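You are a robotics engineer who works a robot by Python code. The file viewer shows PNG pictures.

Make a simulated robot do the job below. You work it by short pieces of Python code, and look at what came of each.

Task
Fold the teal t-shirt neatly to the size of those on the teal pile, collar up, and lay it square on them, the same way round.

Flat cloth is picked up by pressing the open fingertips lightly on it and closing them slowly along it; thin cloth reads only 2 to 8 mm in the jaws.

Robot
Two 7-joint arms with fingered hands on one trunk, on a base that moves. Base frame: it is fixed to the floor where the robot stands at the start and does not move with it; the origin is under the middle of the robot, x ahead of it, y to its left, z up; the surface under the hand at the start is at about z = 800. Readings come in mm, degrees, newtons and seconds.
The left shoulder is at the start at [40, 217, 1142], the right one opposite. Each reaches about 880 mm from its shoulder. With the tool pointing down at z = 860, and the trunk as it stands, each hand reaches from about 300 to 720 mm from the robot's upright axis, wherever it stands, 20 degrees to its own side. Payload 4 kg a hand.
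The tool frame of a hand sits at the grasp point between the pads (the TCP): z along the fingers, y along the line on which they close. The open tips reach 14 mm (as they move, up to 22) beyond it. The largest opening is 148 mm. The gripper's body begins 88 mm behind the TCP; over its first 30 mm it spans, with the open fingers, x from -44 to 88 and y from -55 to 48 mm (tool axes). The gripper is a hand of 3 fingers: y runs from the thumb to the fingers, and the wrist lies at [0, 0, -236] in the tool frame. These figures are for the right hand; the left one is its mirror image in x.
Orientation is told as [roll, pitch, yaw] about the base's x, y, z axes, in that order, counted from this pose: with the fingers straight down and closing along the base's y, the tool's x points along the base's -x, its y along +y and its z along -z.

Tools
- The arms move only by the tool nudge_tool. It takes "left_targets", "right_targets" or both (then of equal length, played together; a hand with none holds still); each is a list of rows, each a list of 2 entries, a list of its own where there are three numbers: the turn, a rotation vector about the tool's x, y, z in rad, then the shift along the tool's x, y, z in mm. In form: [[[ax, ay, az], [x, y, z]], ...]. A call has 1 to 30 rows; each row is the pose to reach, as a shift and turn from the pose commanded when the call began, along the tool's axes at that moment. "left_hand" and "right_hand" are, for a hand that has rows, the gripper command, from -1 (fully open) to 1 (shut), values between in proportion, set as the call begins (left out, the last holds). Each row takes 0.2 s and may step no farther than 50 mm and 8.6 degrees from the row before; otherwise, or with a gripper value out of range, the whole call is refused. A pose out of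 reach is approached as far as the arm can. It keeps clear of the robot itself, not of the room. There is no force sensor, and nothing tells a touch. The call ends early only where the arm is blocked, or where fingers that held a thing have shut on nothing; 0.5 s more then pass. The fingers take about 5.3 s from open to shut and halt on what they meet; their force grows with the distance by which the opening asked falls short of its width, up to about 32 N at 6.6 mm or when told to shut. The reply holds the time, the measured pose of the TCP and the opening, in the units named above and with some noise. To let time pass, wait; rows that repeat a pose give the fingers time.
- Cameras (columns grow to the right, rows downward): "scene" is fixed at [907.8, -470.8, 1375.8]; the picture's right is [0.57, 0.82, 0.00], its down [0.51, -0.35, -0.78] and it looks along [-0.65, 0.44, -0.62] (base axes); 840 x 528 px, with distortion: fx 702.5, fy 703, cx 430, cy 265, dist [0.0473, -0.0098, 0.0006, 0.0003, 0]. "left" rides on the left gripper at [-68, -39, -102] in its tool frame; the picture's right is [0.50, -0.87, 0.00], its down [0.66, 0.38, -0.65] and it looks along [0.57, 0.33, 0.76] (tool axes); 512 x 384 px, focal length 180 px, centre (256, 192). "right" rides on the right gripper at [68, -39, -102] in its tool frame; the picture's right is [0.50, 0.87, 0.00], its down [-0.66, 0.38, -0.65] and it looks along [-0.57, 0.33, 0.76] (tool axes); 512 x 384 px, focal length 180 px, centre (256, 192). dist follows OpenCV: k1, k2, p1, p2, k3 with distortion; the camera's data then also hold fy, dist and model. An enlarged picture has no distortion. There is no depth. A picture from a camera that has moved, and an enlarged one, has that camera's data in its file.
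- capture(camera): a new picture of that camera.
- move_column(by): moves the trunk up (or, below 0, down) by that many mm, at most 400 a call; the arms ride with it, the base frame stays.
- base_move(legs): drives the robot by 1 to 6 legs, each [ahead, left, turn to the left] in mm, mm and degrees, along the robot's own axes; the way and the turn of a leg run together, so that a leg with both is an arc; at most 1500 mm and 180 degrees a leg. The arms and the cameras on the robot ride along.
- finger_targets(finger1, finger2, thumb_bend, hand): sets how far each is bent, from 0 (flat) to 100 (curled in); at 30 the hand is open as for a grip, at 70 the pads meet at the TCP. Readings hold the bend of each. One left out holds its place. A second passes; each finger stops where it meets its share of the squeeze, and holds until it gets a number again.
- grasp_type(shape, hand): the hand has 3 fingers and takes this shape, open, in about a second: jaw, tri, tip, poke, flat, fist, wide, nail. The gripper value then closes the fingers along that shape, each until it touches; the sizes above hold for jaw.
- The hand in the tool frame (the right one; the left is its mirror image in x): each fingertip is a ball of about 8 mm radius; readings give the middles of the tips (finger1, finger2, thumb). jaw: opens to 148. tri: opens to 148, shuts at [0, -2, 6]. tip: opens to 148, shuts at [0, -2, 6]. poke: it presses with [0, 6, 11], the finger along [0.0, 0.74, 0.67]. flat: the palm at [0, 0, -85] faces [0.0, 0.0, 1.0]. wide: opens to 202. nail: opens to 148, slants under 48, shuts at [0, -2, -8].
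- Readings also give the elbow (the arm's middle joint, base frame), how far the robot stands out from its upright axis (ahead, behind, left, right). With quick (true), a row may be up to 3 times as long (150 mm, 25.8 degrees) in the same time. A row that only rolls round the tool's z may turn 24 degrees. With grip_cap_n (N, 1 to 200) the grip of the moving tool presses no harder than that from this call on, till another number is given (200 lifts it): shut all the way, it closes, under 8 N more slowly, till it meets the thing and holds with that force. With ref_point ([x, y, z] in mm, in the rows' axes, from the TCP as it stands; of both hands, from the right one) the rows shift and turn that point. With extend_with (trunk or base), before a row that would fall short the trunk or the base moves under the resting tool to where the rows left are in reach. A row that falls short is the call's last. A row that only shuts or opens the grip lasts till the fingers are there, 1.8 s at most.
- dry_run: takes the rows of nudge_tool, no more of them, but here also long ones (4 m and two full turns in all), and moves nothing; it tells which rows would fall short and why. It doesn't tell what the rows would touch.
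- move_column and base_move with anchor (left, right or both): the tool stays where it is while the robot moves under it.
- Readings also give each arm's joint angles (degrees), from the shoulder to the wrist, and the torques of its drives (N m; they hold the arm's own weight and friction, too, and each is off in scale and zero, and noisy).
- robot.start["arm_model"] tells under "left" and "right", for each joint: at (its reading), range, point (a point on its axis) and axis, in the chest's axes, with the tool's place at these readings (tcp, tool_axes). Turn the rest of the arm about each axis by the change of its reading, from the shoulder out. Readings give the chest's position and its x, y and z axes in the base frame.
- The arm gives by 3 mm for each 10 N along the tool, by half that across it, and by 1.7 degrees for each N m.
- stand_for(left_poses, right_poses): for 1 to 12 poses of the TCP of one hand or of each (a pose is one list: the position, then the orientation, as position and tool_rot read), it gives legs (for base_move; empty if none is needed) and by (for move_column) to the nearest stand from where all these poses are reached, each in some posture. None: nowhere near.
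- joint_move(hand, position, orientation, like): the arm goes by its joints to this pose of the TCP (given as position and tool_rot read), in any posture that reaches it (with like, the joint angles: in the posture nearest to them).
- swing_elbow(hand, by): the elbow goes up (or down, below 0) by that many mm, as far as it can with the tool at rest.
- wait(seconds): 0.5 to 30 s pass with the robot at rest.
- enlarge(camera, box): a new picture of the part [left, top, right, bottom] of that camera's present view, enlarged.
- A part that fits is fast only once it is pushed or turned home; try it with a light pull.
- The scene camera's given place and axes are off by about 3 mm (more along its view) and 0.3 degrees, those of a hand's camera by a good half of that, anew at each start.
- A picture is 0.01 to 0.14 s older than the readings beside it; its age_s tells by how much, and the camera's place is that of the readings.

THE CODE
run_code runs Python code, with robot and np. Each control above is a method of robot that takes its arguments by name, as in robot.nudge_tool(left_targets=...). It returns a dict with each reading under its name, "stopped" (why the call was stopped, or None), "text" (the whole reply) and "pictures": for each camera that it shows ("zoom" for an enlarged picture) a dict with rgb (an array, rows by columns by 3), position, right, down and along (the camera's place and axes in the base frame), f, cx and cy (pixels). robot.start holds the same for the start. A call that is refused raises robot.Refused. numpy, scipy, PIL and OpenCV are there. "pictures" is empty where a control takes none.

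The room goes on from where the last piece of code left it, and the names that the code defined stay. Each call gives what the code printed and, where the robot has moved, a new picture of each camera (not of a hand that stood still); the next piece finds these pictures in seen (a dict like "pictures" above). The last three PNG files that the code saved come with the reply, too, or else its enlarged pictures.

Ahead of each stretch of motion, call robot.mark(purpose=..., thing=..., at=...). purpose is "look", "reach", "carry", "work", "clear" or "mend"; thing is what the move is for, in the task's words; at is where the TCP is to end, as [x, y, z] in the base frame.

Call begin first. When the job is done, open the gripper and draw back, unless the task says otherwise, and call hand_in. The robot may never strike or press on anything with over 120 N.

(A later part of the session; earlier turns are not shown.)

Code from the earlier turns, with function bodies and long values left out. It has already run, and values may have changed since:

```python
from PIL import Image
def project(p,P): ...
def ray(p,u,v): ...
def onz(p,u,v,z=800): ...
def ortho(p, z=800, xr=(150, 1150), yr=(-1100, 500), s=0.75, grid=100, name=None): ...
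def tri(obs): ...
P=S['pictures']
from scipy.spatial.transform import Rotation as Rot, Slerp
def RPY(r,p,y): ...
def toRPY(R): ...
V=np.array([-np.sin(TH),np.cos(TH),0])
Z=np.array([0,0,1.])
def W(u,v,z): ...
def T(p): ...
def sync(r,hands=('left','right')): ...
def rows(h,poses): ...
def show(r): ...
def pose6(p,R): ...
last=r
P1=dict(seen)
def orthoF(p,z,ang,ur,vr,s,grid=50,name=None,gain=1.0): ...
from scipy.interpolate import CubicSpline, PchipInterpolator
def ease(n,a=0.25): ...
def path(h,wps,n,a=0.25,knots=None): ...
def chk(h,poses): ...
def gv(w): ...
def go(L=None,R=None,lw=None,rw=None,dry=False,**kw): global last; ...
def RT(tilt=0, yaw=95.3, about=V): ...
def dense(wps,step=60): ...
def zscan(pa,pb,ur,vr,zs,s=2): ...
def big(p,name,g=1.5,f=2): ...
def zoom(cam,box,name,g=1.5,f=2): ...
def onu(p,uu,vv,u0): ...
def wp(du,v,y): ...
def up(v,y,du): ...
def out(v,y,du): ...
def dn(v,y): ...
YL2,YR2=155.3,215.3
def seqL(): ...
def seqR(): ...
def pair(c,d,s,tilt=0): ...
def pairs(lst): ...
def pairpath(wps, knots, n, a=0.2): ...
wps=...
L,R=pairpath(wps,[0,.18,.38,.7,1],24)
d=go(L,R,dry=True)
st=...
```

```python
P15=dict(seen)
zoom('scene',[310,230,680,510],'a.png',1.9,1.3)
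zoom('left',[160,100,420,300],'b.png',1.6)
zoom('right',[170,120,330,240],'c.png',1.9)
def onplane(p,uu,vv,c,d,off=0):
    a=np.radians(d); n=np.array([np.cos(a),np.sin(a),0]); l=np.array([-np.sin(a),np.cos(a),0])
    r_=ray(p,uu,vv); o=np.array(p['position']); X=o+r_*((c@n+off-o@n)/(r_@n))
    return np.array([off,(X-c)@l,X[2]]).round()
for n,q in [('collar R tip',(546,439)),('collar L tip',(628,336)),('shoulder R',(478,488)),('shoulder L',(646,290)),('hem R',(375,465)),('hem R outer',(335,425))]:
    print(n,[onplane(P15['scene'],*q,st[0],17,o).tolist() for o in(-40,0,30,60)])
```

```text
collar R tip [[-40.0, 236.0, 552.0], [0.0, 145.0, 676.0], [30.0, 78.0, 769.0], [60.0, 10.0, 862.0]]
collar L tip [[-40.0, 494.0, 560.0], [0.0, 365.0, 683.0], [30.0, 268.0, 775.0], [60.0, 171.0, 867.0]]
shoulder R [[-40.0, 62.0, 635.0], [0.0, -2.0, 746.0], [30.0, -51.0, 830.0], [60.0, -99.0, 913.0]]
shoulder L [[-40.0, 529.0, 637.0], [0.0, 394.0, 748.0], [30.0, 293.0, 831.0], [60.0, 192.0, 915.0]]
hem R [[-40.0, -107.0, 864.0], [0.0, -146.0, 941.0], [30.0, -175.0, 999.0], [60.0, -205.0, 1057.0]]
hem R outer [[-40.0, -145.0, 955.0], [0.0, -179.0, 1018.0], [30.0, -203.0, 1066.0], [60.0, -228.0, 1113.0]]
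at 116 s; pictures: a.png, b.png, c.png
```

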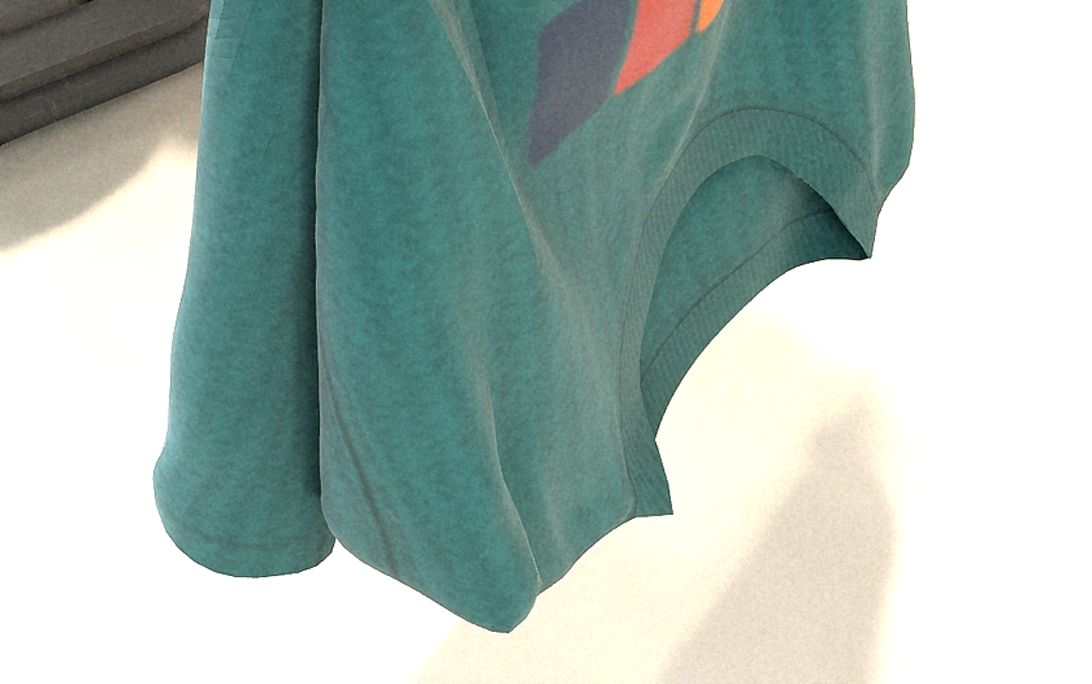

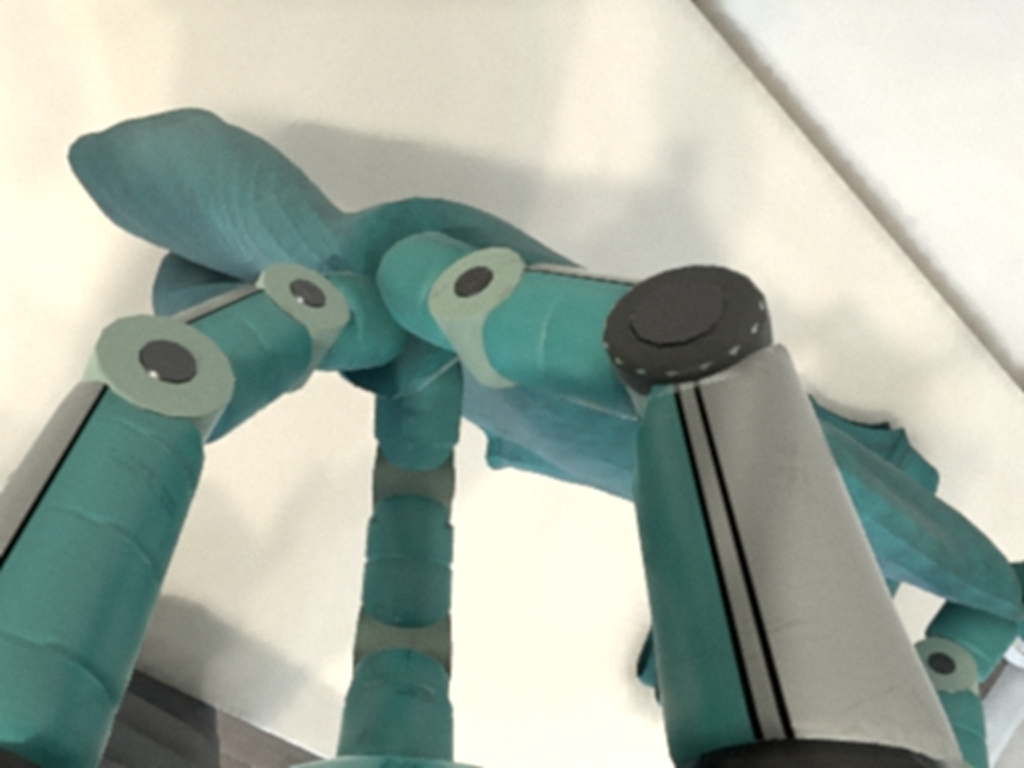

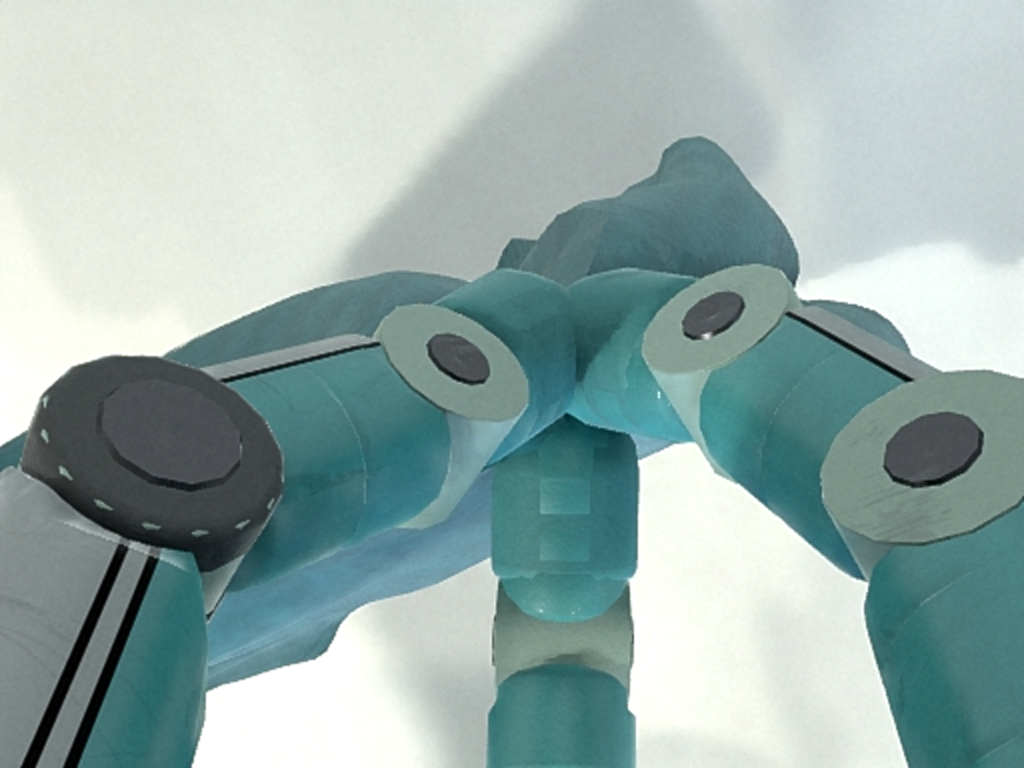

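```python
def rel(X,c,d):
    a=np.radians(d); n=np.array([np.cos(a),np.sin(a),0]); l=np.array([-np.sin(a),np.cos(a),0]); return np.array([(X-c)@n,(X-c)@l,X[2]]).round()
X,e=tri([(P15['scene'],478,488),(P15['right'],278.9,141.9)]); print('shoulder R',rel(X,st[0],17),e)
X,e=tri([(P15['scene'],646,290),(P15['left'],178.3,139.4)]); print('shoulder L',rel(X,st[0],17),e)
X,e=tri([(P15['scene'],546,439),(P15['right'],249.5,157.5)]); print('tip R',rel(X,st[0],17),e)
# column: same points seen before and after the base step
sh=np.array([31.3,-225.6,0]); q=dict(P['scene']); q['position']=np.array(q['position'])+sh
for n,a,b in [('plate corner R',(303,97),(143,160)),('plate corner L',(493,50),(364,97)),('chest corner',(270,72),(106,118)),('label',(346,19),(182,68))]:
    X,e=tri([(q,*a),(P1['scene'],*b)]); print(n,(X-[27.4,-222.6,0]).round(),e)
D=22.3; aD=np.radians(D); N=np.array([np.cos(aD),np.sin(aD),0]); Lf=np.array([-np.sin(aD),np.cos(aD),0]); O=np.array([541.,-811,0])
def PS(s,t,z): return O+s*N+t*Lf+z*Z
for tilt in (45,55,65):
    a,b=pairs([(PS(400,0,1215),D,113,tilt),(PS(400,0,1135),D,113,tilt),(PS(15,0,862),D,113,30)])
    print(tilt,robot.stand_for(left_poses=[pose6(*x) for x in a],right_poses=[pose6(*x) for x in b])['text'])
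```

```text
shoulder R [  66. -105.  927.] [array([ 2.2, -0.6]), array([0.7, 0.2])]
shoulder L [ 36. 224. 883.] [array([-13.8,  -1.5]), array([-0. , -6.3])]
tip R [ 71. -14. 894.] [array([ 0.5, -0.2]), array([0.1, 0. ])]
plate corner R [  91. -114.  960.] [array([1.2, 2.8]), array([-1.6, -3.1])]
plate corner L [ 173.  141. 1000.] [array([-0.2, -0.7]), array([0.3, 0.7])]
chest corner [  15. -127.  978.] [array([-0.7, -2.1]), array([1. , 2.4])]
label [ 104.  -49. 1058.] [array([0.2, 0.6]), array([-0.2, -0.6])]
45 legs: None
by: None
55 legs: None
by: None
65 legs: None
by: None
at 116 s; pictures: scene
```

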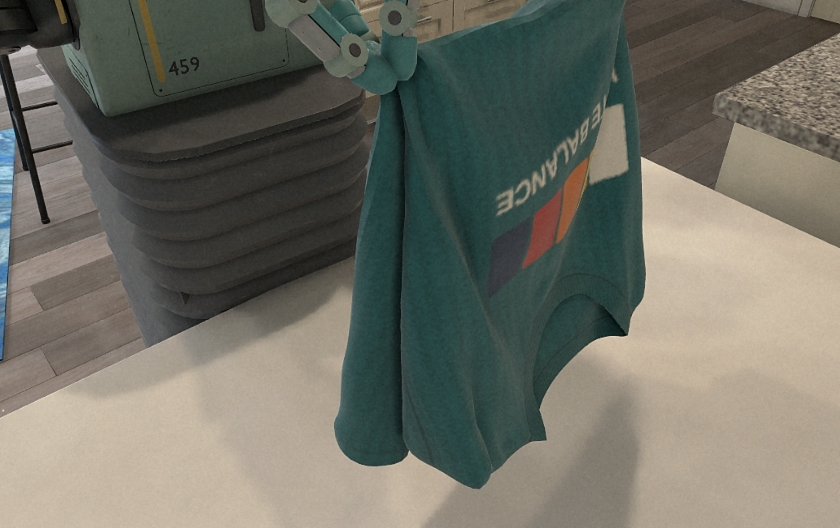

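```python
c0=st[0]
def zpix(box,x,y):
    w=box[2]-box[0]; h=box[3]-box[1]; k=min(1024/w,768/h); return (box[0]+box[2])/2+(x-512)/k,(box[1]+box[3])/2+(y-384)/k
bl=[160,100,420,300]; br=[170,120,330,240]
for n,cam,b,q in [('collar-half L outer','left',bl,(70,160)),('collar-half L front','left',bl,(195,110)),('hem-half L outer','left',bl,(155,290)),('hem mid','left',bl,(488,465)),('collar-half R outer','right',br,(800,270)),('hem-half R outer','right',br,(905,345)),('hem','right',br,(325,655))]:
    uv=zpix(b,*q); print(n,[rel(onz(P15[cam],*uv,z),c0,17).tolist() for z in(900,930,1000)])
for n,q in [('navy top/out',(494,231)),('navy bot/out',(488,295)),('white top/out',(623,103)),('white bot/out',(628,171)),('neck',(588,276)),('tipL',(628,336))]:
    print(n,[onplane(P15['scene'],*q,c0,17,o).tolist() for o in(20,35,50,65,80)])
def asif(base,poses):
    # poses as they would stand to the robot if it stood at base
    b0=last['robot x, y, heading']; Rz=Rot.from_euler('z',b0[2]-base[2],degrees=True).as_matrix()
    return [(Rz@(p-np.array([base[0],base[1],0]))+np.array([b0[0],b0[1],0]),Rz@R_) for p,R_ in poses]
for base in ((80,-780,5.3),(82,-800,11),(95,-780,5.3)):
  for tilt in (50,58,66):
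    a,b=pairs([(PS(250,0,1235),D,113,40),(PS(400,0,1215),D,113,tilt),(PS(400,0,1135),D,113,tilt),(PS(200,0,1080),D,113,40),(PS(15,0,862),D,113,30)])
    t=robot.dry_run(left_targets=rows('left',asif(base,a)),right_targets=rows('right',asif(base,b)))['text']
    print(base,tilt,[l[:150] for l in t.split('\n') if 'fingertips' not in l])
```

```text
collar-half L outer [[14.0, 221.0, 900.0], [12.0, 216.0, 930.0], [9.0, 206.0, 1000.0]]
collar-half L front [[74.0, 169.0, 900.0], [69.0, 168.0, 930.0], [57.0, 165.0, 1000.0]]
hem-half L outer [[-38.0, 148.0, 900.0], [-36.0, 148.0, 930.0], [-31.0, 149.0, 1000.0]]
hem mid [[-63.0, -122.0, 900.0], [-59.0, -104.0, 930.0], [-50.0, -62.0, 1000.0]]
collar-half R outer [[9.0, -117.0, 900.0], [8.0, -119.0, 930.0], [6.0, -125.0, 1000.0]]
hem-half R outer [[-33.0, -141.0, 900.0], [-31.0, -142.0, 930.0], [-27.0, -144.0, 1000.0]]
hem [[-61.0, 147.0, 900.0], [-58.0, 127.0, 930.0], [-49.0, 81.0, 1000.0]]
navy top/out [[20.0, -37.0, 1099.0], [35.0, -61.0, 1119.0], [50.0, -85.0, 1139.0], [65.0, -109.0, 1159.0], [80.0, -133.0, 1180.0]]
navy bot/out [[20.0, -39.0, 1043.0], [35.0, -63.0, 1068.0], [50.0, -87.0, 1092.0], [65.0, -111.0, 1116.0], [80.0, -135.0, 1140.0]]
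white top/out [[20.0, 143.0, 1124.0], [35.0, 106.0, 1142.0], [50.0, 69.0, 1161.0], [65.0, 32.0, 1179.0], [80.0, -5.0, 1197.0]]
white bot/out [[20.0, 185.0, 1041.0], [35.0, 145.0, 1066.0], [50.0, 104.0, 1090.0], [65.0, 64.0, 1115.0], [80.0, 24.0, 1139.0]]
neck [[20.0, 137.0, 948.0], [35.0, 100.0, 979.0], [50.0, 63.0, 1010.0], [65.0, 27.0, 1042.0], [80.0, -10.0, 1073.0]]
tipL [[20.0, 300.0, 744.0], [35.0, 252.0, 790.0], [50.0, 203.0, 836.0], [65.0, 154.0, 882.0], [80.0, 106.0, 928.0]]
(80, -780, 5.3) 50 ['right hand would fall short: row 2, 3 (row 2: the arm is stretched; short by 83.0 mm and 5.0 degrees; another posture of the arm reaches the last pose']
(80, -780, 5.3) 58 ['right hand would fall short: row 2, 3 (row 2: the arm is stretched; short by 53.0 mm and 7.0 degrees; another posture of the arm reaches the last pose']
(80, -780, 5.3) 66 ['right hand would fall short: row 2 (row 2: the arm is stretched; short by 7.0 mm and 1.0 degrees; another posture of the arm reaches the last pose; wi']
(82, -800, 11) 50 ['left hand would fall short: row 2 (row 2: the arm is stretched; short by 18.0 mm and 1.0 degrees; another posture of the arm reaches the last pose; wi', 'right hand would fall short: row 2, 3 (row 2: the arm is stretched; short by 55.0 mm and 4.0 degrees; another posture of the arm reaches the last pose']
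(82, -800, 11) 58 ['right hand would fall short: row 2 (row 2: the arm is stretched; short by 16.0 mm and 2.0 degrees; another posture of the arm reaches the last pose; w']
(82, -800, 11) 66 ['every row is in reach']
(95, -780, 5.3) 50 ['right hand would fall short: row 2, 3 (row 2: the arm is stretched; short by 61.0 mm and 4.0 degrees; another posture of the arm reaches the last pose']
(95, -780, 5.3) 58 ['right hand would fall short: row 2 (row 2: the arm is stretched; short by 24.0 mm and 3.0 degrees; another posture of the arm reaches the last pose; w']
(95, -780, 5.3) 66 ['every row is in reach']
at 116 s; pictures: scene
```

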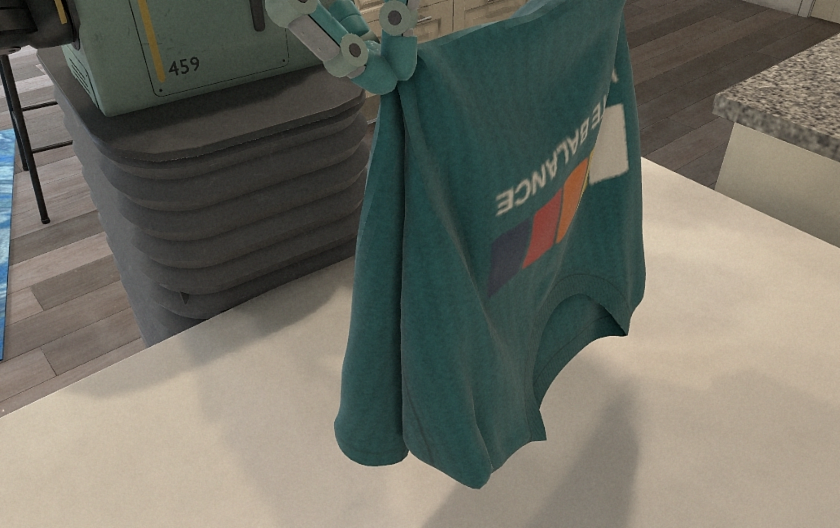

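```python
wps=[st,(W(522,-232,1215),48,113,21),(W(485,-205,1175),81,113,7),(W(478,-245,1135),90,113,2),(W(476,-222,1095),94,113,0)]
L,R=pairpath(wps,[0,.3,.62,.83,1],28)
d=go(L,R,dry=True)
if 'every row is in reach' in d['text']:
    robot.mark(purpose='mend',thing='teal t-shirt',at=R[-1][0].round().tolist())
    r=go(L,R); st=wps[-1]
```

```text
{'left': (np.float64(18.1), np.float64(5.7)), 'right': (np.float64(15.0), np.float64(5.7))}
every row is in reach
left fingertips at the last pose, as now bent (base frame): [[383.0, -189.0, 1092.0], [397.0, -195.0, 1093.0], [384.0, -178.0, 1092.0]]
right fingertips at the last pose, as now bent (base frame): [[612.0, -171.0, 1089.0], [602.0, -182.0, 1093.0], [604.0, -167.0, 1090.0]]
t 122.5 stopped None base [27.4, -222.4, -0.0] chest [35.4, -223.2, 1142.3]
left [380.7, -184.3, 1095.1] uvz [ 362.  -218.7 1095.1] [-0.2, 0.1, 153.8] w 11.3 tips [[4.9, 3.0, 2.6], [19.9, 0.1, 1.2], [-0.3, -8.4, 3.1]] bend [74.0, 67.0, 68.0] 
   q [109.1, 19.0, -74.1, 115.7, -109.0, 126.6, 120.7] tq [16.48, 1.24, 5.28, -2.28, 0.35, 0.08, 0.15] elbow [402.0, 84.0, 1267.0]
right [605.7, -169.5, 1095.9] uvz [ 587.5 -224.7 1095.9] [-0.1, 0.3, -145.9] w 0.0 tips [[4.3, 4.6, 6.7], [-10.3, 6.8, 2.9], [-0.3, -2.0, 6.1]] bend [70.0, 68.0, 70.0] 
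   q [112.4, -7.9, -97.2, 41.3, -110.7, 123.5, -117.3] tq [15.16, 3.12, 5.2, -0.18, -0.05, 0.04, 0.06] elbow [402.0, -361.0, 1276.0]
left meas-cmd [-1.   0.7  0.1]
right meas-cmd [-1.5 -0.3  0.9]
at 123 s; pictures: scene, right, left
```

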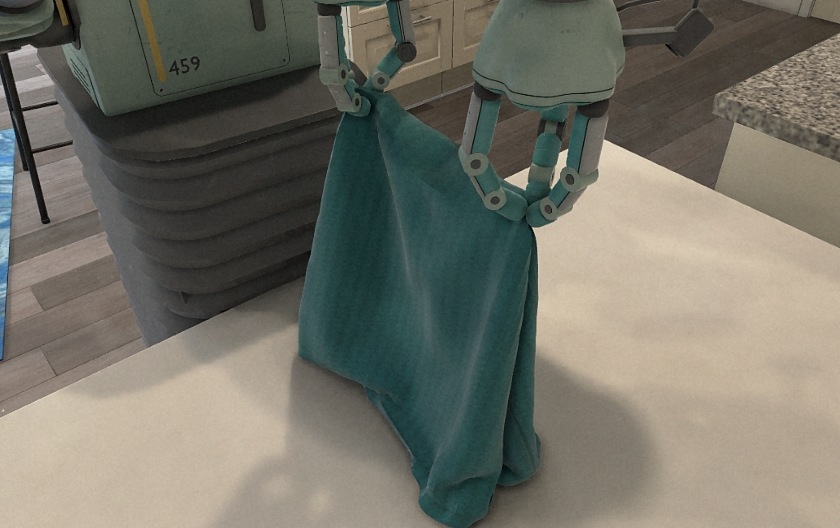

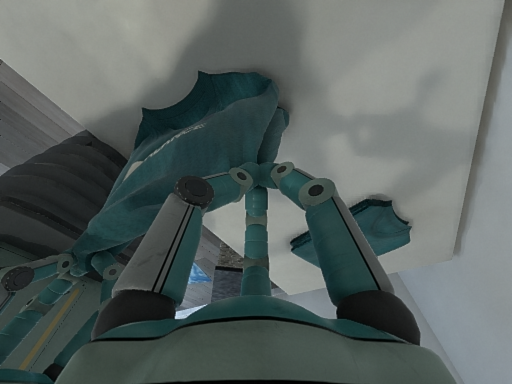

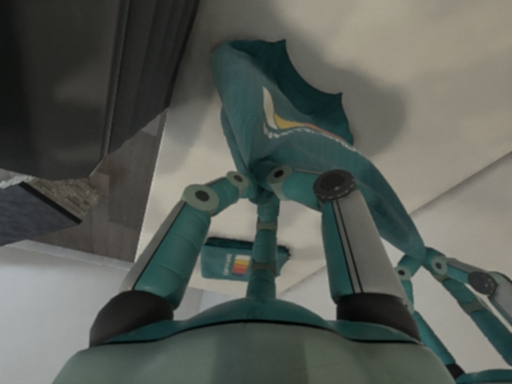

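```python
P16=dict(seen)
zoom('scene',[270,310,590,528],'a.png',1.9,1.3)
for n,q in [('hem near corner',(300,356)),('hem',(365,388)),('hem',(405,455)),('hem far',(450,527)),('far fold',(490,500)),('collar half',(535,475))]: print(n,T(onz(P16['scene'],*q,803)).round())
for n,q in [('tip',(200,71)),('tip',(142,108)),('shoulder',(272,80))]: print('R',n,T(onz(P16['right'],*q,806)).round())
for n,q in [('tip',(285,40)),('tip',(342,93)),('shoulder',(218,45))]: print('L',n,T(onz(P16['left'],*q,806)).round())
```

```text
hem near corner [ 339. -308.  803.]
hem [ 425. -280.  803.]
hem [ 520. -300.  803.]
hem far [ 605. -316.  803.]
far fold [ 608. -270.  803.]
collar half [ 616. -219.  803.]
R tip [ 517. -144.  806.]
R tip [ 372. -131.  806.]
R shoulder [ 622. -225.  806.]
L tip [ 371. -130.  806.]
L tip [ 514. -142.  806.]
L shoulder [ 275. -189.  806.]
at 123 s; pictures: a.png
```

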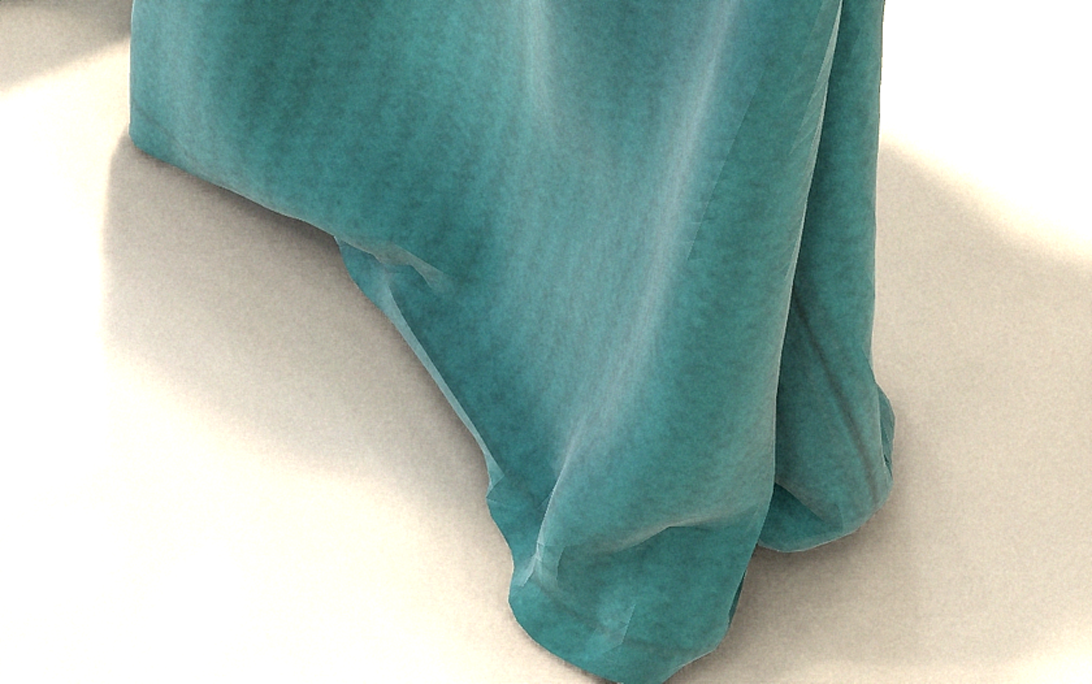

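```python
wps=[st,(W(476,-165,1068),95.3,113,0),(W(476,-235,1015),95.3,113,0),(W(476,-205,975),95.3,113,0)]
L,R=pairpath(wps,[0,.33,.73,1],16,a=0.15)
d=go(L,R,dry=True)
if 'every row is in reach' in d['text']:
    robot.mark(purpose='mend',thing='teal t-shirt',at=R[-1][0].round().tolist())
    r=go(L,R); st=wps[-1]
```

```text
{'left': (np.float64(21.6), np.float64(0.4)), 'right': (np.float64(21.6), np.float64(0.4))}
every row is in reach
left fingertips at the last pose, as now bent (base frame): [[383.0, -175.0, 972.0], [398.0, -179.0, 974.0], [383.0, -163.0, 972.0]]
right fingertips at the last pose, as now bent (base frame): [[610.0, -151.0, 969.0], [599.0, -162.0, 973.0], [603.0, -147.0, 970.0]]
t 127.0 stopped None base [27.4, -222.4, -0.0] chest [35.5, -223.0, 1141.8]
left [379.9, -170.1, 975.1] uvz [ 362.6 -204.5  975.1] [0.1, 0.2, 155.1] w 11.3 tips [[4.9, 3.0, 2.6], [19.9, 0.1, 1.2], [-0.3, -8.4, 3.1]] bend [74.0, 67.0, 68.0] 
   q [95.3, 22.3, -80.9, 126.6, -119.8, 118.1, 130.5] tq [17.44, 0.84, 5.02, -1.03, 0.25, 0.08, 0.06] elbow [417.0, 103.0, 1179.0]
right [603.8, -149.6, 975.6] uvz [ 587.4 -204.7  975.6] [-0.1, 0.1, -144.5] w 0.0 tips [[4.3, 4.6, 6.7], [-10.3, 6.8, 2.9], [-0.3, -2.0, 6.1]] bend [70.0, 68.0, 70.0] 
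   q [99.5, -6.4, -93.9, 51.5, -116.2, 111.9, -104.3] tq [15.33, 0.96, 5.35, 0.14, -0.01, 0.17, -0.02] elbow [425.0, -370.0, 1200.0]
left meas-cmd [-0.5  0.5  0.1]
right meas-cmd [-1.6  0.1  0.6]
at 127 s; pictures: scene, right, left
```

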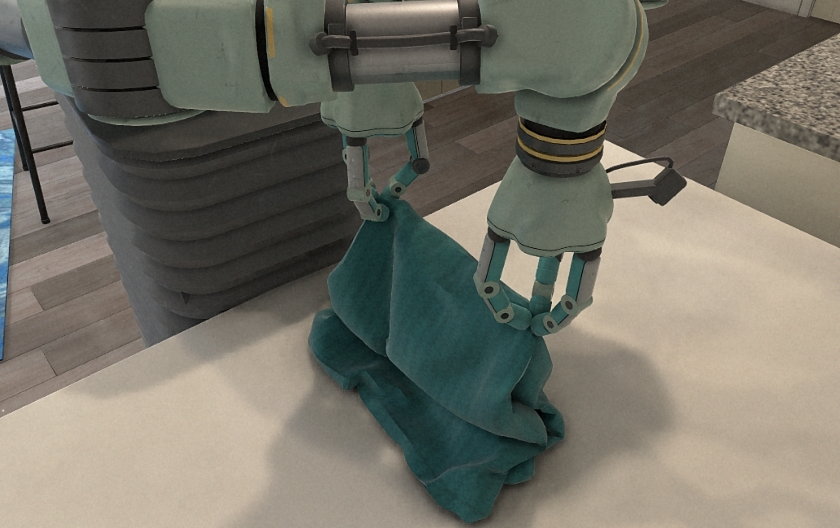

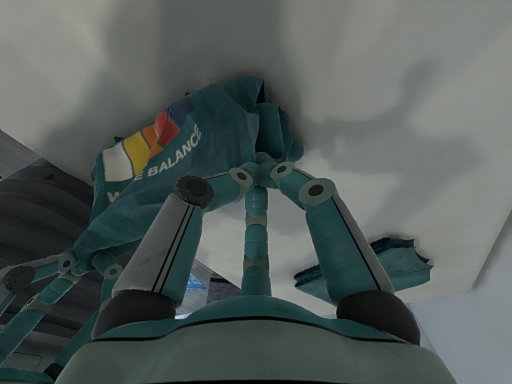

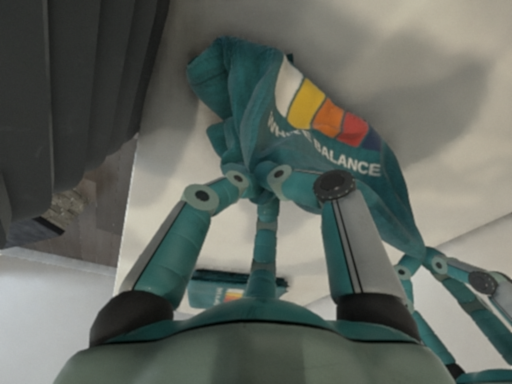

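```python
wps=[st,(W(476,-315,1045),93,113,0),(W(478,-405,960),90,113,0),(W(480,-490,858),88,113,0)]
L,R=pairpath(wps,[0,.36,.68,1],18,a=0.2)
d=go(L,R,dry=True)
# later: both shoulders, left hand on the far one
def sh(c,d,s,tilt=0):
    a=np.radians(d); l=np.array([-np.sin(a),np.cos(a),0]); c=np.asarray(c,float)
    return (c-s*l,RPY(0,0,d-30)),(c+s*l,RPY(0,0,d-30))
def tl(x,t,ax): return (x[0],Rot.from_rotvec(-np.radians(t)*ax).as_matrix()@x[1])
for t1,t2 in((25,45),(35,60)):
    q=[sh(W(450,-215,880),95,134),sh(W(450,-215,816),95,134),sh(W(460,-240,1000),100,134),[tl(x,10,V) for x in sh(W(480,-270,1130),120,134)],[tl(x,t1,V) for x in sh(W(510,-310,1300),135,134)],[tl(x,t2,V) for x in sh(W(540,-370,1500),135,134)],[tl(x,t1,V) for x in sh(W(430,-230,1340),135,134)]]
    t=robot.dry_run(left_targets=rows('left',[L[-1],(W(360,-400,950),RT(0,130)),(W(450,-100,950),RT(0,80))]+[a for a,b in q]),right_targets=rows('right',[R[-1],(W(500,-600,950),RT(0,160)),(W(400,-450,950),RT(0,100))]+[b for a,b in q]))['text']
    print([l for l in t.split('\n') if 'fingertips' not in l])
```

```text
{'left': (np.float64(30.1), np.float64(0.7)), 'right': (np.float64(31.7), np.float64(0.7))}
every row is in reach
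left fingertips at the last pose, as now bent (base frame): [[413.0, -445.0, 856.0], [427.0, -450.0, 858.0], [415.0, -433.0, 856.0]]
right fingertips at the last pose, as now bent (base frame): [[642.0, -450.0, 851.0], [630.0, -458.0, 855.0], [635.0, -444.0, 852.0]]
['left hand would fall short: row 9, 10 (row 9: the arm is stretched; short by 137.0 mm and 13.0 degrees; another posture of the arm reaches the last pose; with extend_with the robot looks for a place from which the rows are in reach)']
['left hand would fall short: row 9 (row 9: the arm is stretched; short by 29.0 mm and 3.0 degrees; another posture of the arm reaches the last pose; with extend_with the robot looks for a place from which the rows are in reach)']
at 127 s; pictures: scene
```

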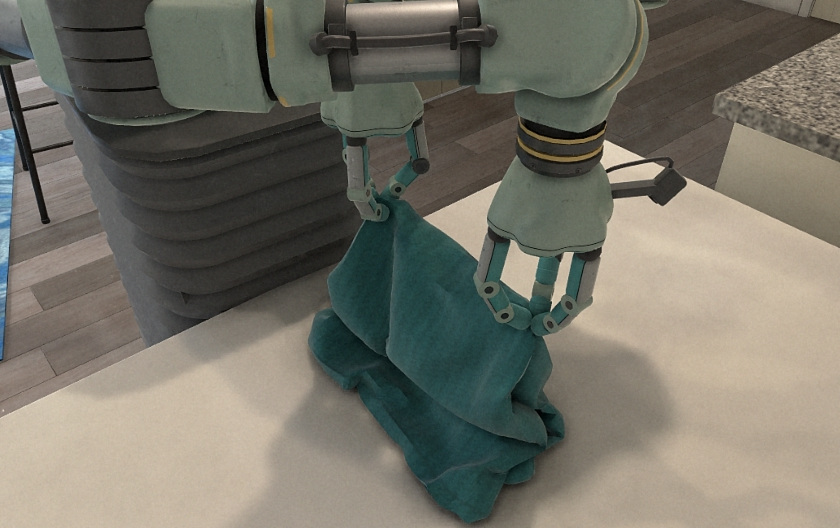

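```python
robot.mark(purpose='mend',thing='teal t-shirt',at=R[-1][0].round().tolist())
wps=[st,(W(478,-310,1055),93,113,0),(W(482,-410,965),90,113,0),(W(486,-495,858),88,113,0)]
L,R=pairpath(wps,[0,.36,.68,1],19,a=0.2)
d=go(L,R,dry=True)
if 'every row is in reach' in d['text']:
    r=go(L,R); st=wps[-1]
```

```text
{'left': (np.float64(31.3), np.float64(0.7)), 'right': (np.float64(32.9), np.float64(0.7))}
every row is in reach
left fingertips at the last pose, as now bent (base frame): [[419.0, -449.0, 856.0], [434.0, -455.0, 858.0], [421.0, -438.0, 856.0]]
right fingertips at the last pose, as now bent (base frame): [[648.0, -454.0, 851.0], [636.0, -463.0, 855.0], [641.0, -449.0, 852.0]]
t 132.2 stopped None base [27.4, -222.4, -0.0] chest [35.5, -226.1, 1141.3]
left [417.1, -444.7, 858.9] uvz [ 374.2 -481.3  858.9] [-0.1, 0.5, 148.2] w 11.3 tips [[6.4, 4.1, 3.0], [19.7, -1.3, 1.1], [-0.3, -8.4, 3.1]] bend [74.0, 67.0, 68.0] 
   q [85.8, -20.4, -93.9, 73.6, -126.7, 104.4, 119.7] tq [16.62, 0.39, 5.57, 0.0, 0.18, -0.08, 0.15] elbow [401.0, -163.0, 1116.0]
right [642.2, -450.9, 857.9] uvz [ 597.8 -508.3  857.9] [0.0, 0.3, -151.8] w 0.0 tips [[4.3, 4.6, 6.7], [-10.3, 6.8, 2.9], [-0.3, -2.0, 6.1]] bend [70.0, 68.0, 70.0] 
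   q [89.0, 29.9, -97.1, 68.4, -118.6, 98.8, -110.1] tq [15.63, 0.22, 6.81, 1.23, -0.11, 0.19, 0.03] elbow [400.9, -597.0, 1133.0]
left meas-cmd [ 0.4 -0.7  0.9]
right meas-cmd [-0.4  1.  -0.1]
at 132 s; pictures: scene, right, left
```

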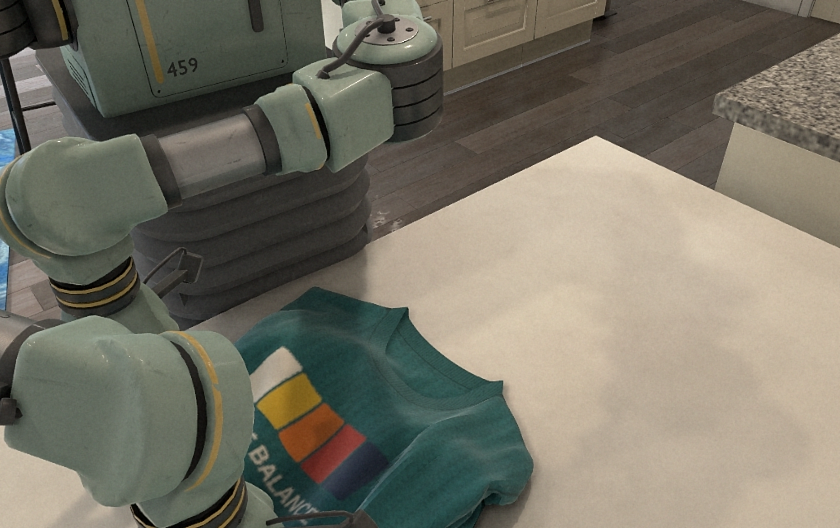

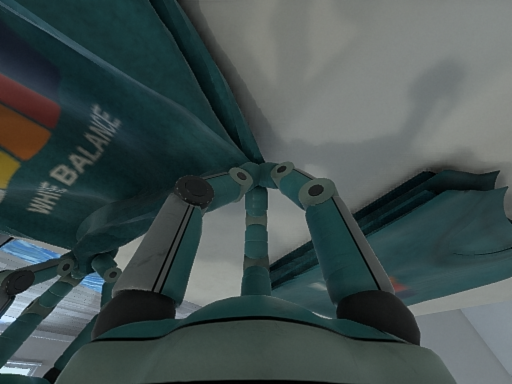

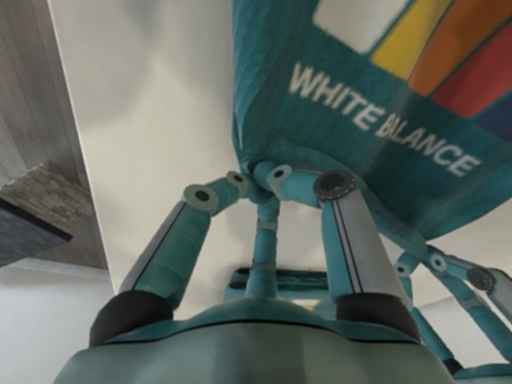

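```python
P17=dict(seen)
zoom('scene',[220,270,560,528],'a.png',1.9,1.3)
orthoF(P17['scene'],810,5.3,(230,700),(-480,-60),2.0,gain=1.7,name='b.png')
```

```text
at 132 s; pictures: a.png, b.png
```

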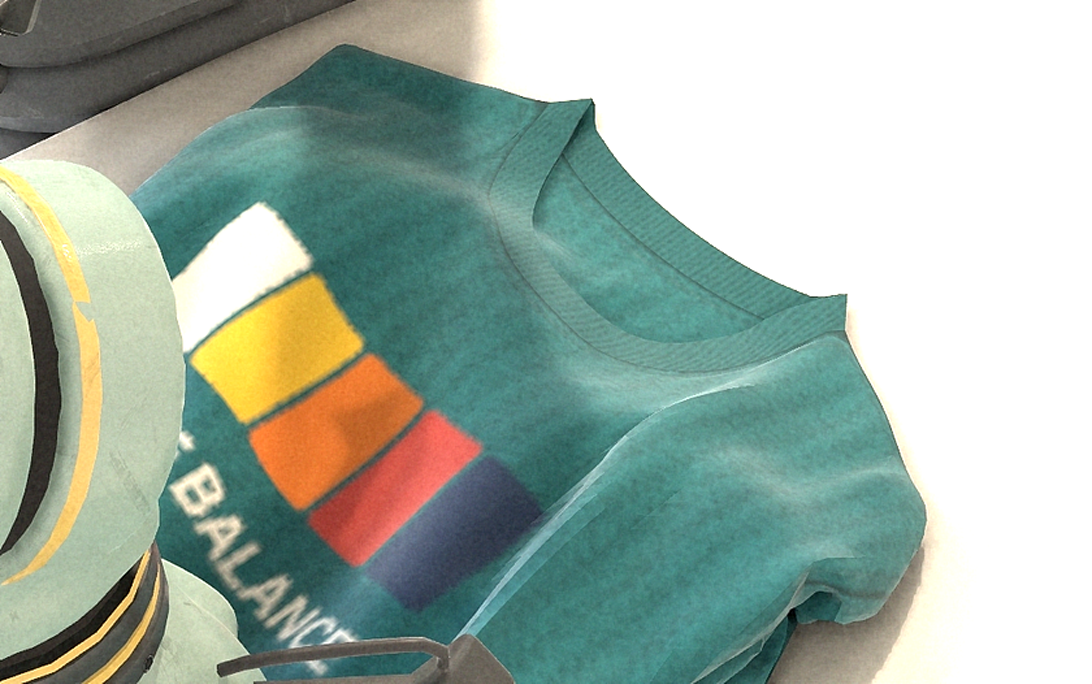

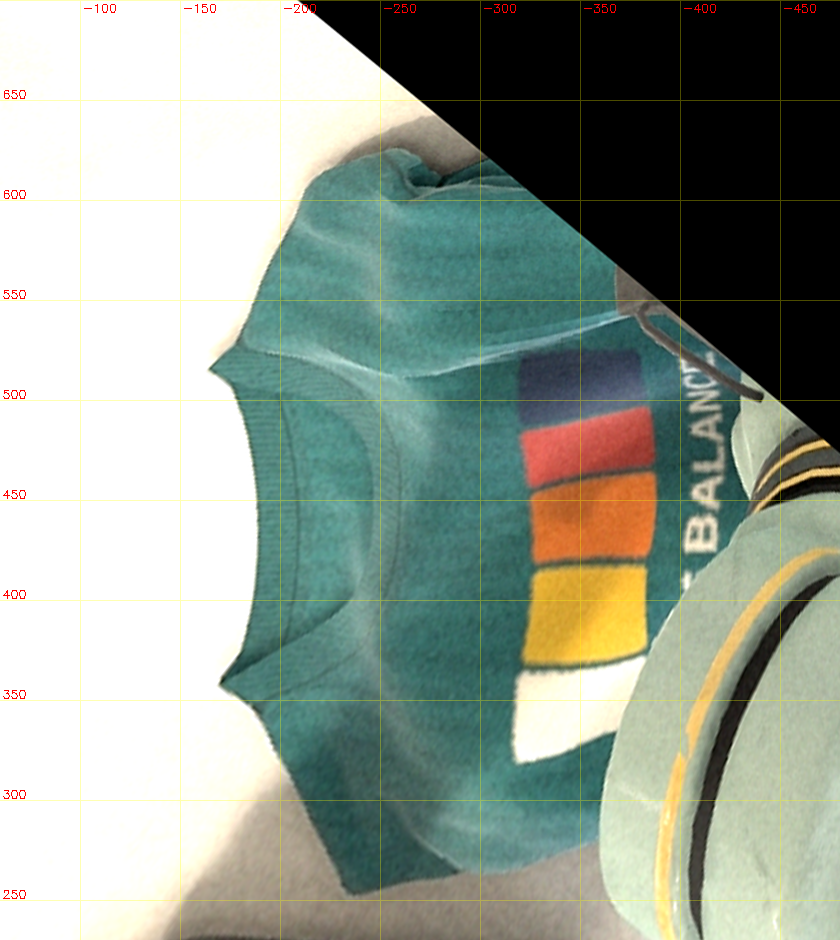

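```python
robot.mark(purpose='mend',thing='teal t-shirt',at=W(314,-212,885).round().tolist())
a,b=pair(W(486,-500,852),88,128,0)
L=path('left',[a],9,a=0.15); R=path('right',[b],9,a=0.15)
r=go(L,R,lw=56,rw=56)
if min(r['left_width'],r['right_width'])<35:
    r=robot.wait(seconds=1.0); print(r['left_width'],r['right_width'])
YLs,YRs=58,74
L=path('left',[(W(355,-450,925),RT(0,140)),(W(390,-250,950),RT(0,110)),(W(500,-150,935),RT(0,80)),(W(568,-200,885),RT(0,YLs))],28,a=0.15,knots=[0,.18,.48,.76,1])
R=path('right',[(W(600,-525,925),RT(0,198)),(W(470,-540,950),RT(0,155)),(W(340,-400,935),RT(0,110)),(W(314,-212,885),RT(0,YRs))],28,a=0.15,knots=[0,.15,.42,.7,1])
d=go(L,R,dry=True)
```

```text
t 135.2 stopped None base [27.4, -222.4, -0.0] chest [35.5, -226.2, 1141.3]
left [402.6, -448.9, 852.7] uvz [ 359.4 -484.2  852.7] [-0.1, 0.5, 148.2] w 56.4 tips [[-30.2, 18.7, 6.6], [32.3, 18.0, 6.7], [-0.2, -36.3, 6.3]] bend [55.0, 55.0, 55.0] 
   q [84.9, -21.1, -94.3, 75.3, -127.5, 104.3, 122.3] tq [16.44, -0.88, 5.69, 0.37, 0.31, -0.01, 0.09] elbow [398.0, -167.0, 1111.0]
right [657.9, -456.7, 852.0] uvz [ 612.9 -515.5  852. ] [0.0, 0.3, -151.7] w 57.6 tips [[31.0, 17.8, 5.2], [-31.9, 18.9, 6.6], [0.4, -35.6, 6.4]] bend [55.0, 55.0, 55.0] 
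   q [88.4, 27.7, -97.4, 61.9, -117.7, 98.1, -114.1] tq [15.76, -0.23, 6.62, 0.56, 0.01, 0.12, 0.01] elbow [407.0, -584.0, 1129.0]
left meas-cmd [ 0.4 -0.4  0.7]
right meas-cmd [-0.1  0.7  0. ]
{'left': (np.float64(34.8), np.float64(4.5)), 'right': (np.float64(33.8), np.float64(6.8))}
every row is in reach
left fingertips at the last pose, as now bent (base frame): [[585.0, -111.0, 880.0], [552.0, -165.0, 880.0], [615.0, -166.0, 880.0]]
right fingertips at the last pose, as now bent (base frame): [[306.0, -207.0, 880.0], [323.0, -147.0, 879.0], [366.0, -192.0, 879.0]]
at 136 s; pictures: scene, right, left
```

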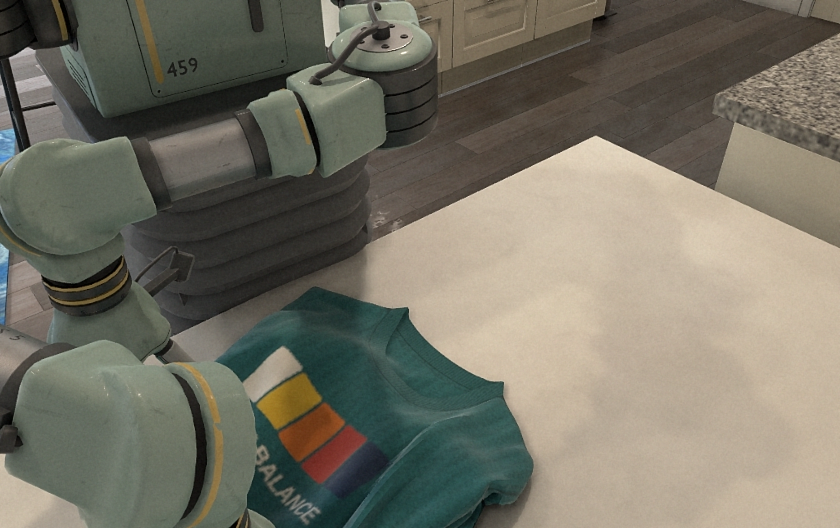

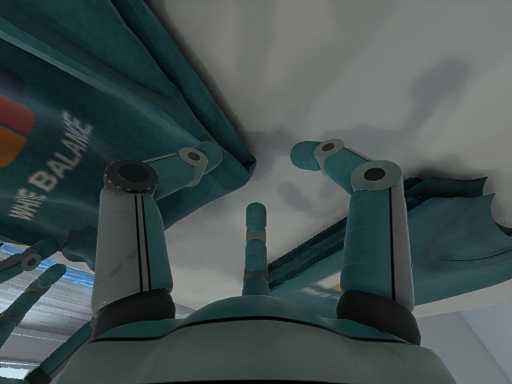

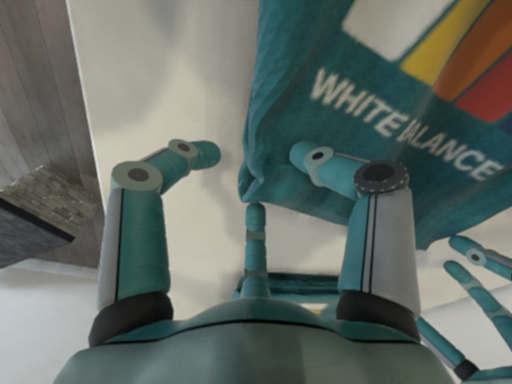

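```python
r=go(L,R)
```

```text
t 142.5 stopped None base [27.4, -222.4, -0.0] chest [35.3, -223.4, 1141.1]
left [584.3, -146.8, 886.0] uvz [ 568.2 -200.1  886. ] [-0.4, 0.0, 57.9] w 56.4 tips [[-30.2, 18.7, 6.6], [31.6, 17.9, 5.5], [-0.2, -36.3, 6.3]] bend [55.0, 55.0, 55.0] 
   q [96.6, 18.6, -104.5, 82.4, -110.5, 93.6, 2.3] tq [20.13, 0.65, 5.34, -1.42, 0.15, 0.02, 0.14] elbow [424.0, 81.0, 1176.0]
right [330.9, -182.2, 885.5] uvz [ 312.7 -212.   885.5] [0.2, -0.1, 74.1] w 57.6 tips [[31.0, 17.8, 5.2], [-31.9, 18.9, 6.6], [0.4, -35.6, 6.4]] bend [55.0, 55.0, 55.0] 
   q [77.3, 4.1, -82.1, 123.9, -143.2, 128.7, 87.8] tq [11.12, -0.55, 6.93, 1.63, -0.04, 0.19, -0.01] elbow [428.0, -437.0, 1066.0]
left meas-cmd [ 0.3 -0.1  1. ]
right meas-cmd [-1.3 -0.1  0.5]
at 143 s; pictures: scene, right, left
```

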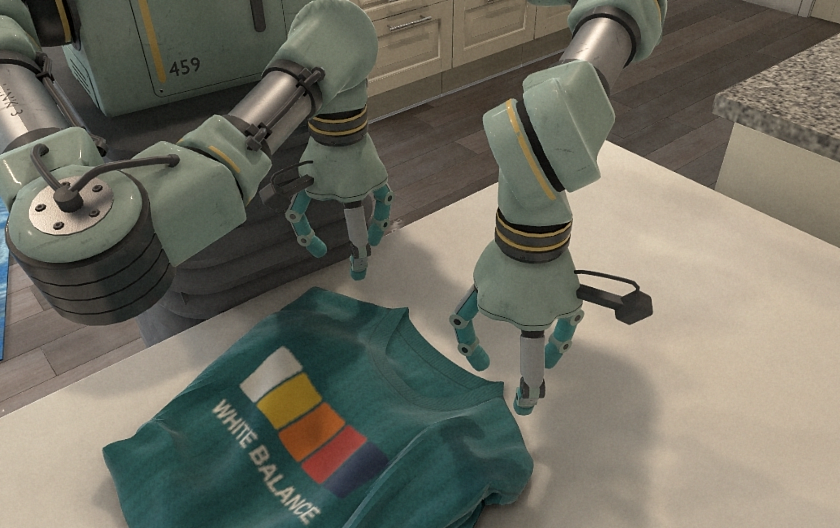

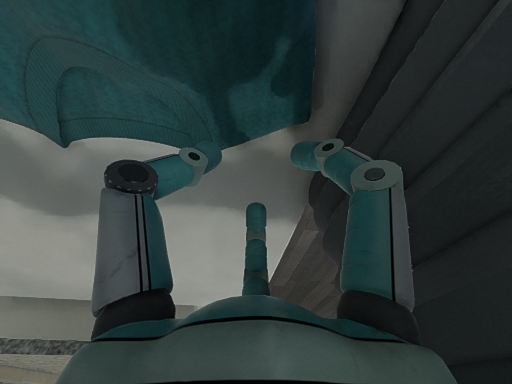

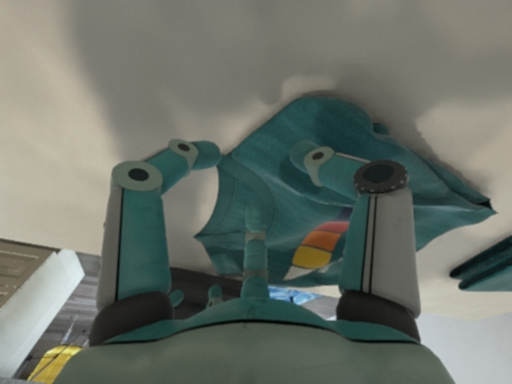

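```python
P18=dict(seen)
zl=zoom('left',[190,70,410,235],'a.png',1.7)
i1=orthoF(P18['left'],812,5.3,(230,680),(-340,-120),2.0,gain=1.6); i2=orthoF(P18['right'],808,5.3,(230,680),(-340,-120),2.0,gain=2.4)
Image.fromarray(np.hstack([i1,i2])).save('b.png')
zs=zoom('scene',[400,360,570,528],'c.png',2.0,1.3)
for n,obs in [('far tip',[(P18['scene'],503,381),(P18['left'],217,153)]),('near tip',[(P18['scene'],407,307),(P18['left'],194,237)]),('far tip R',[(P18['scene'],503,381),(P18['right'],64,148)]),('near corner',[(P18['scene'],315,287),(P18['right'],310,120)])]:
    X,e=tri(obs); print(n,T(X).round(),e)
```

```text
far tip [ 527. -168.  813.] [array([4.3, 6. ]), array([-1.9,  6.6])]
near tip [ 360. -171.  808.] [array([-0.1,  2.8]), array([-1.5,  1.6])]
far tip R [ 516. -164.  809.] [array([-0.6,  0.8]), array([-0.,  1.])]
near corner [ 266. -239.  820.] [array([ 0.3, -0.1]), array([ 0.3, -0.4])]
at 143 s; pictures: a.png, b.png, c.png
```

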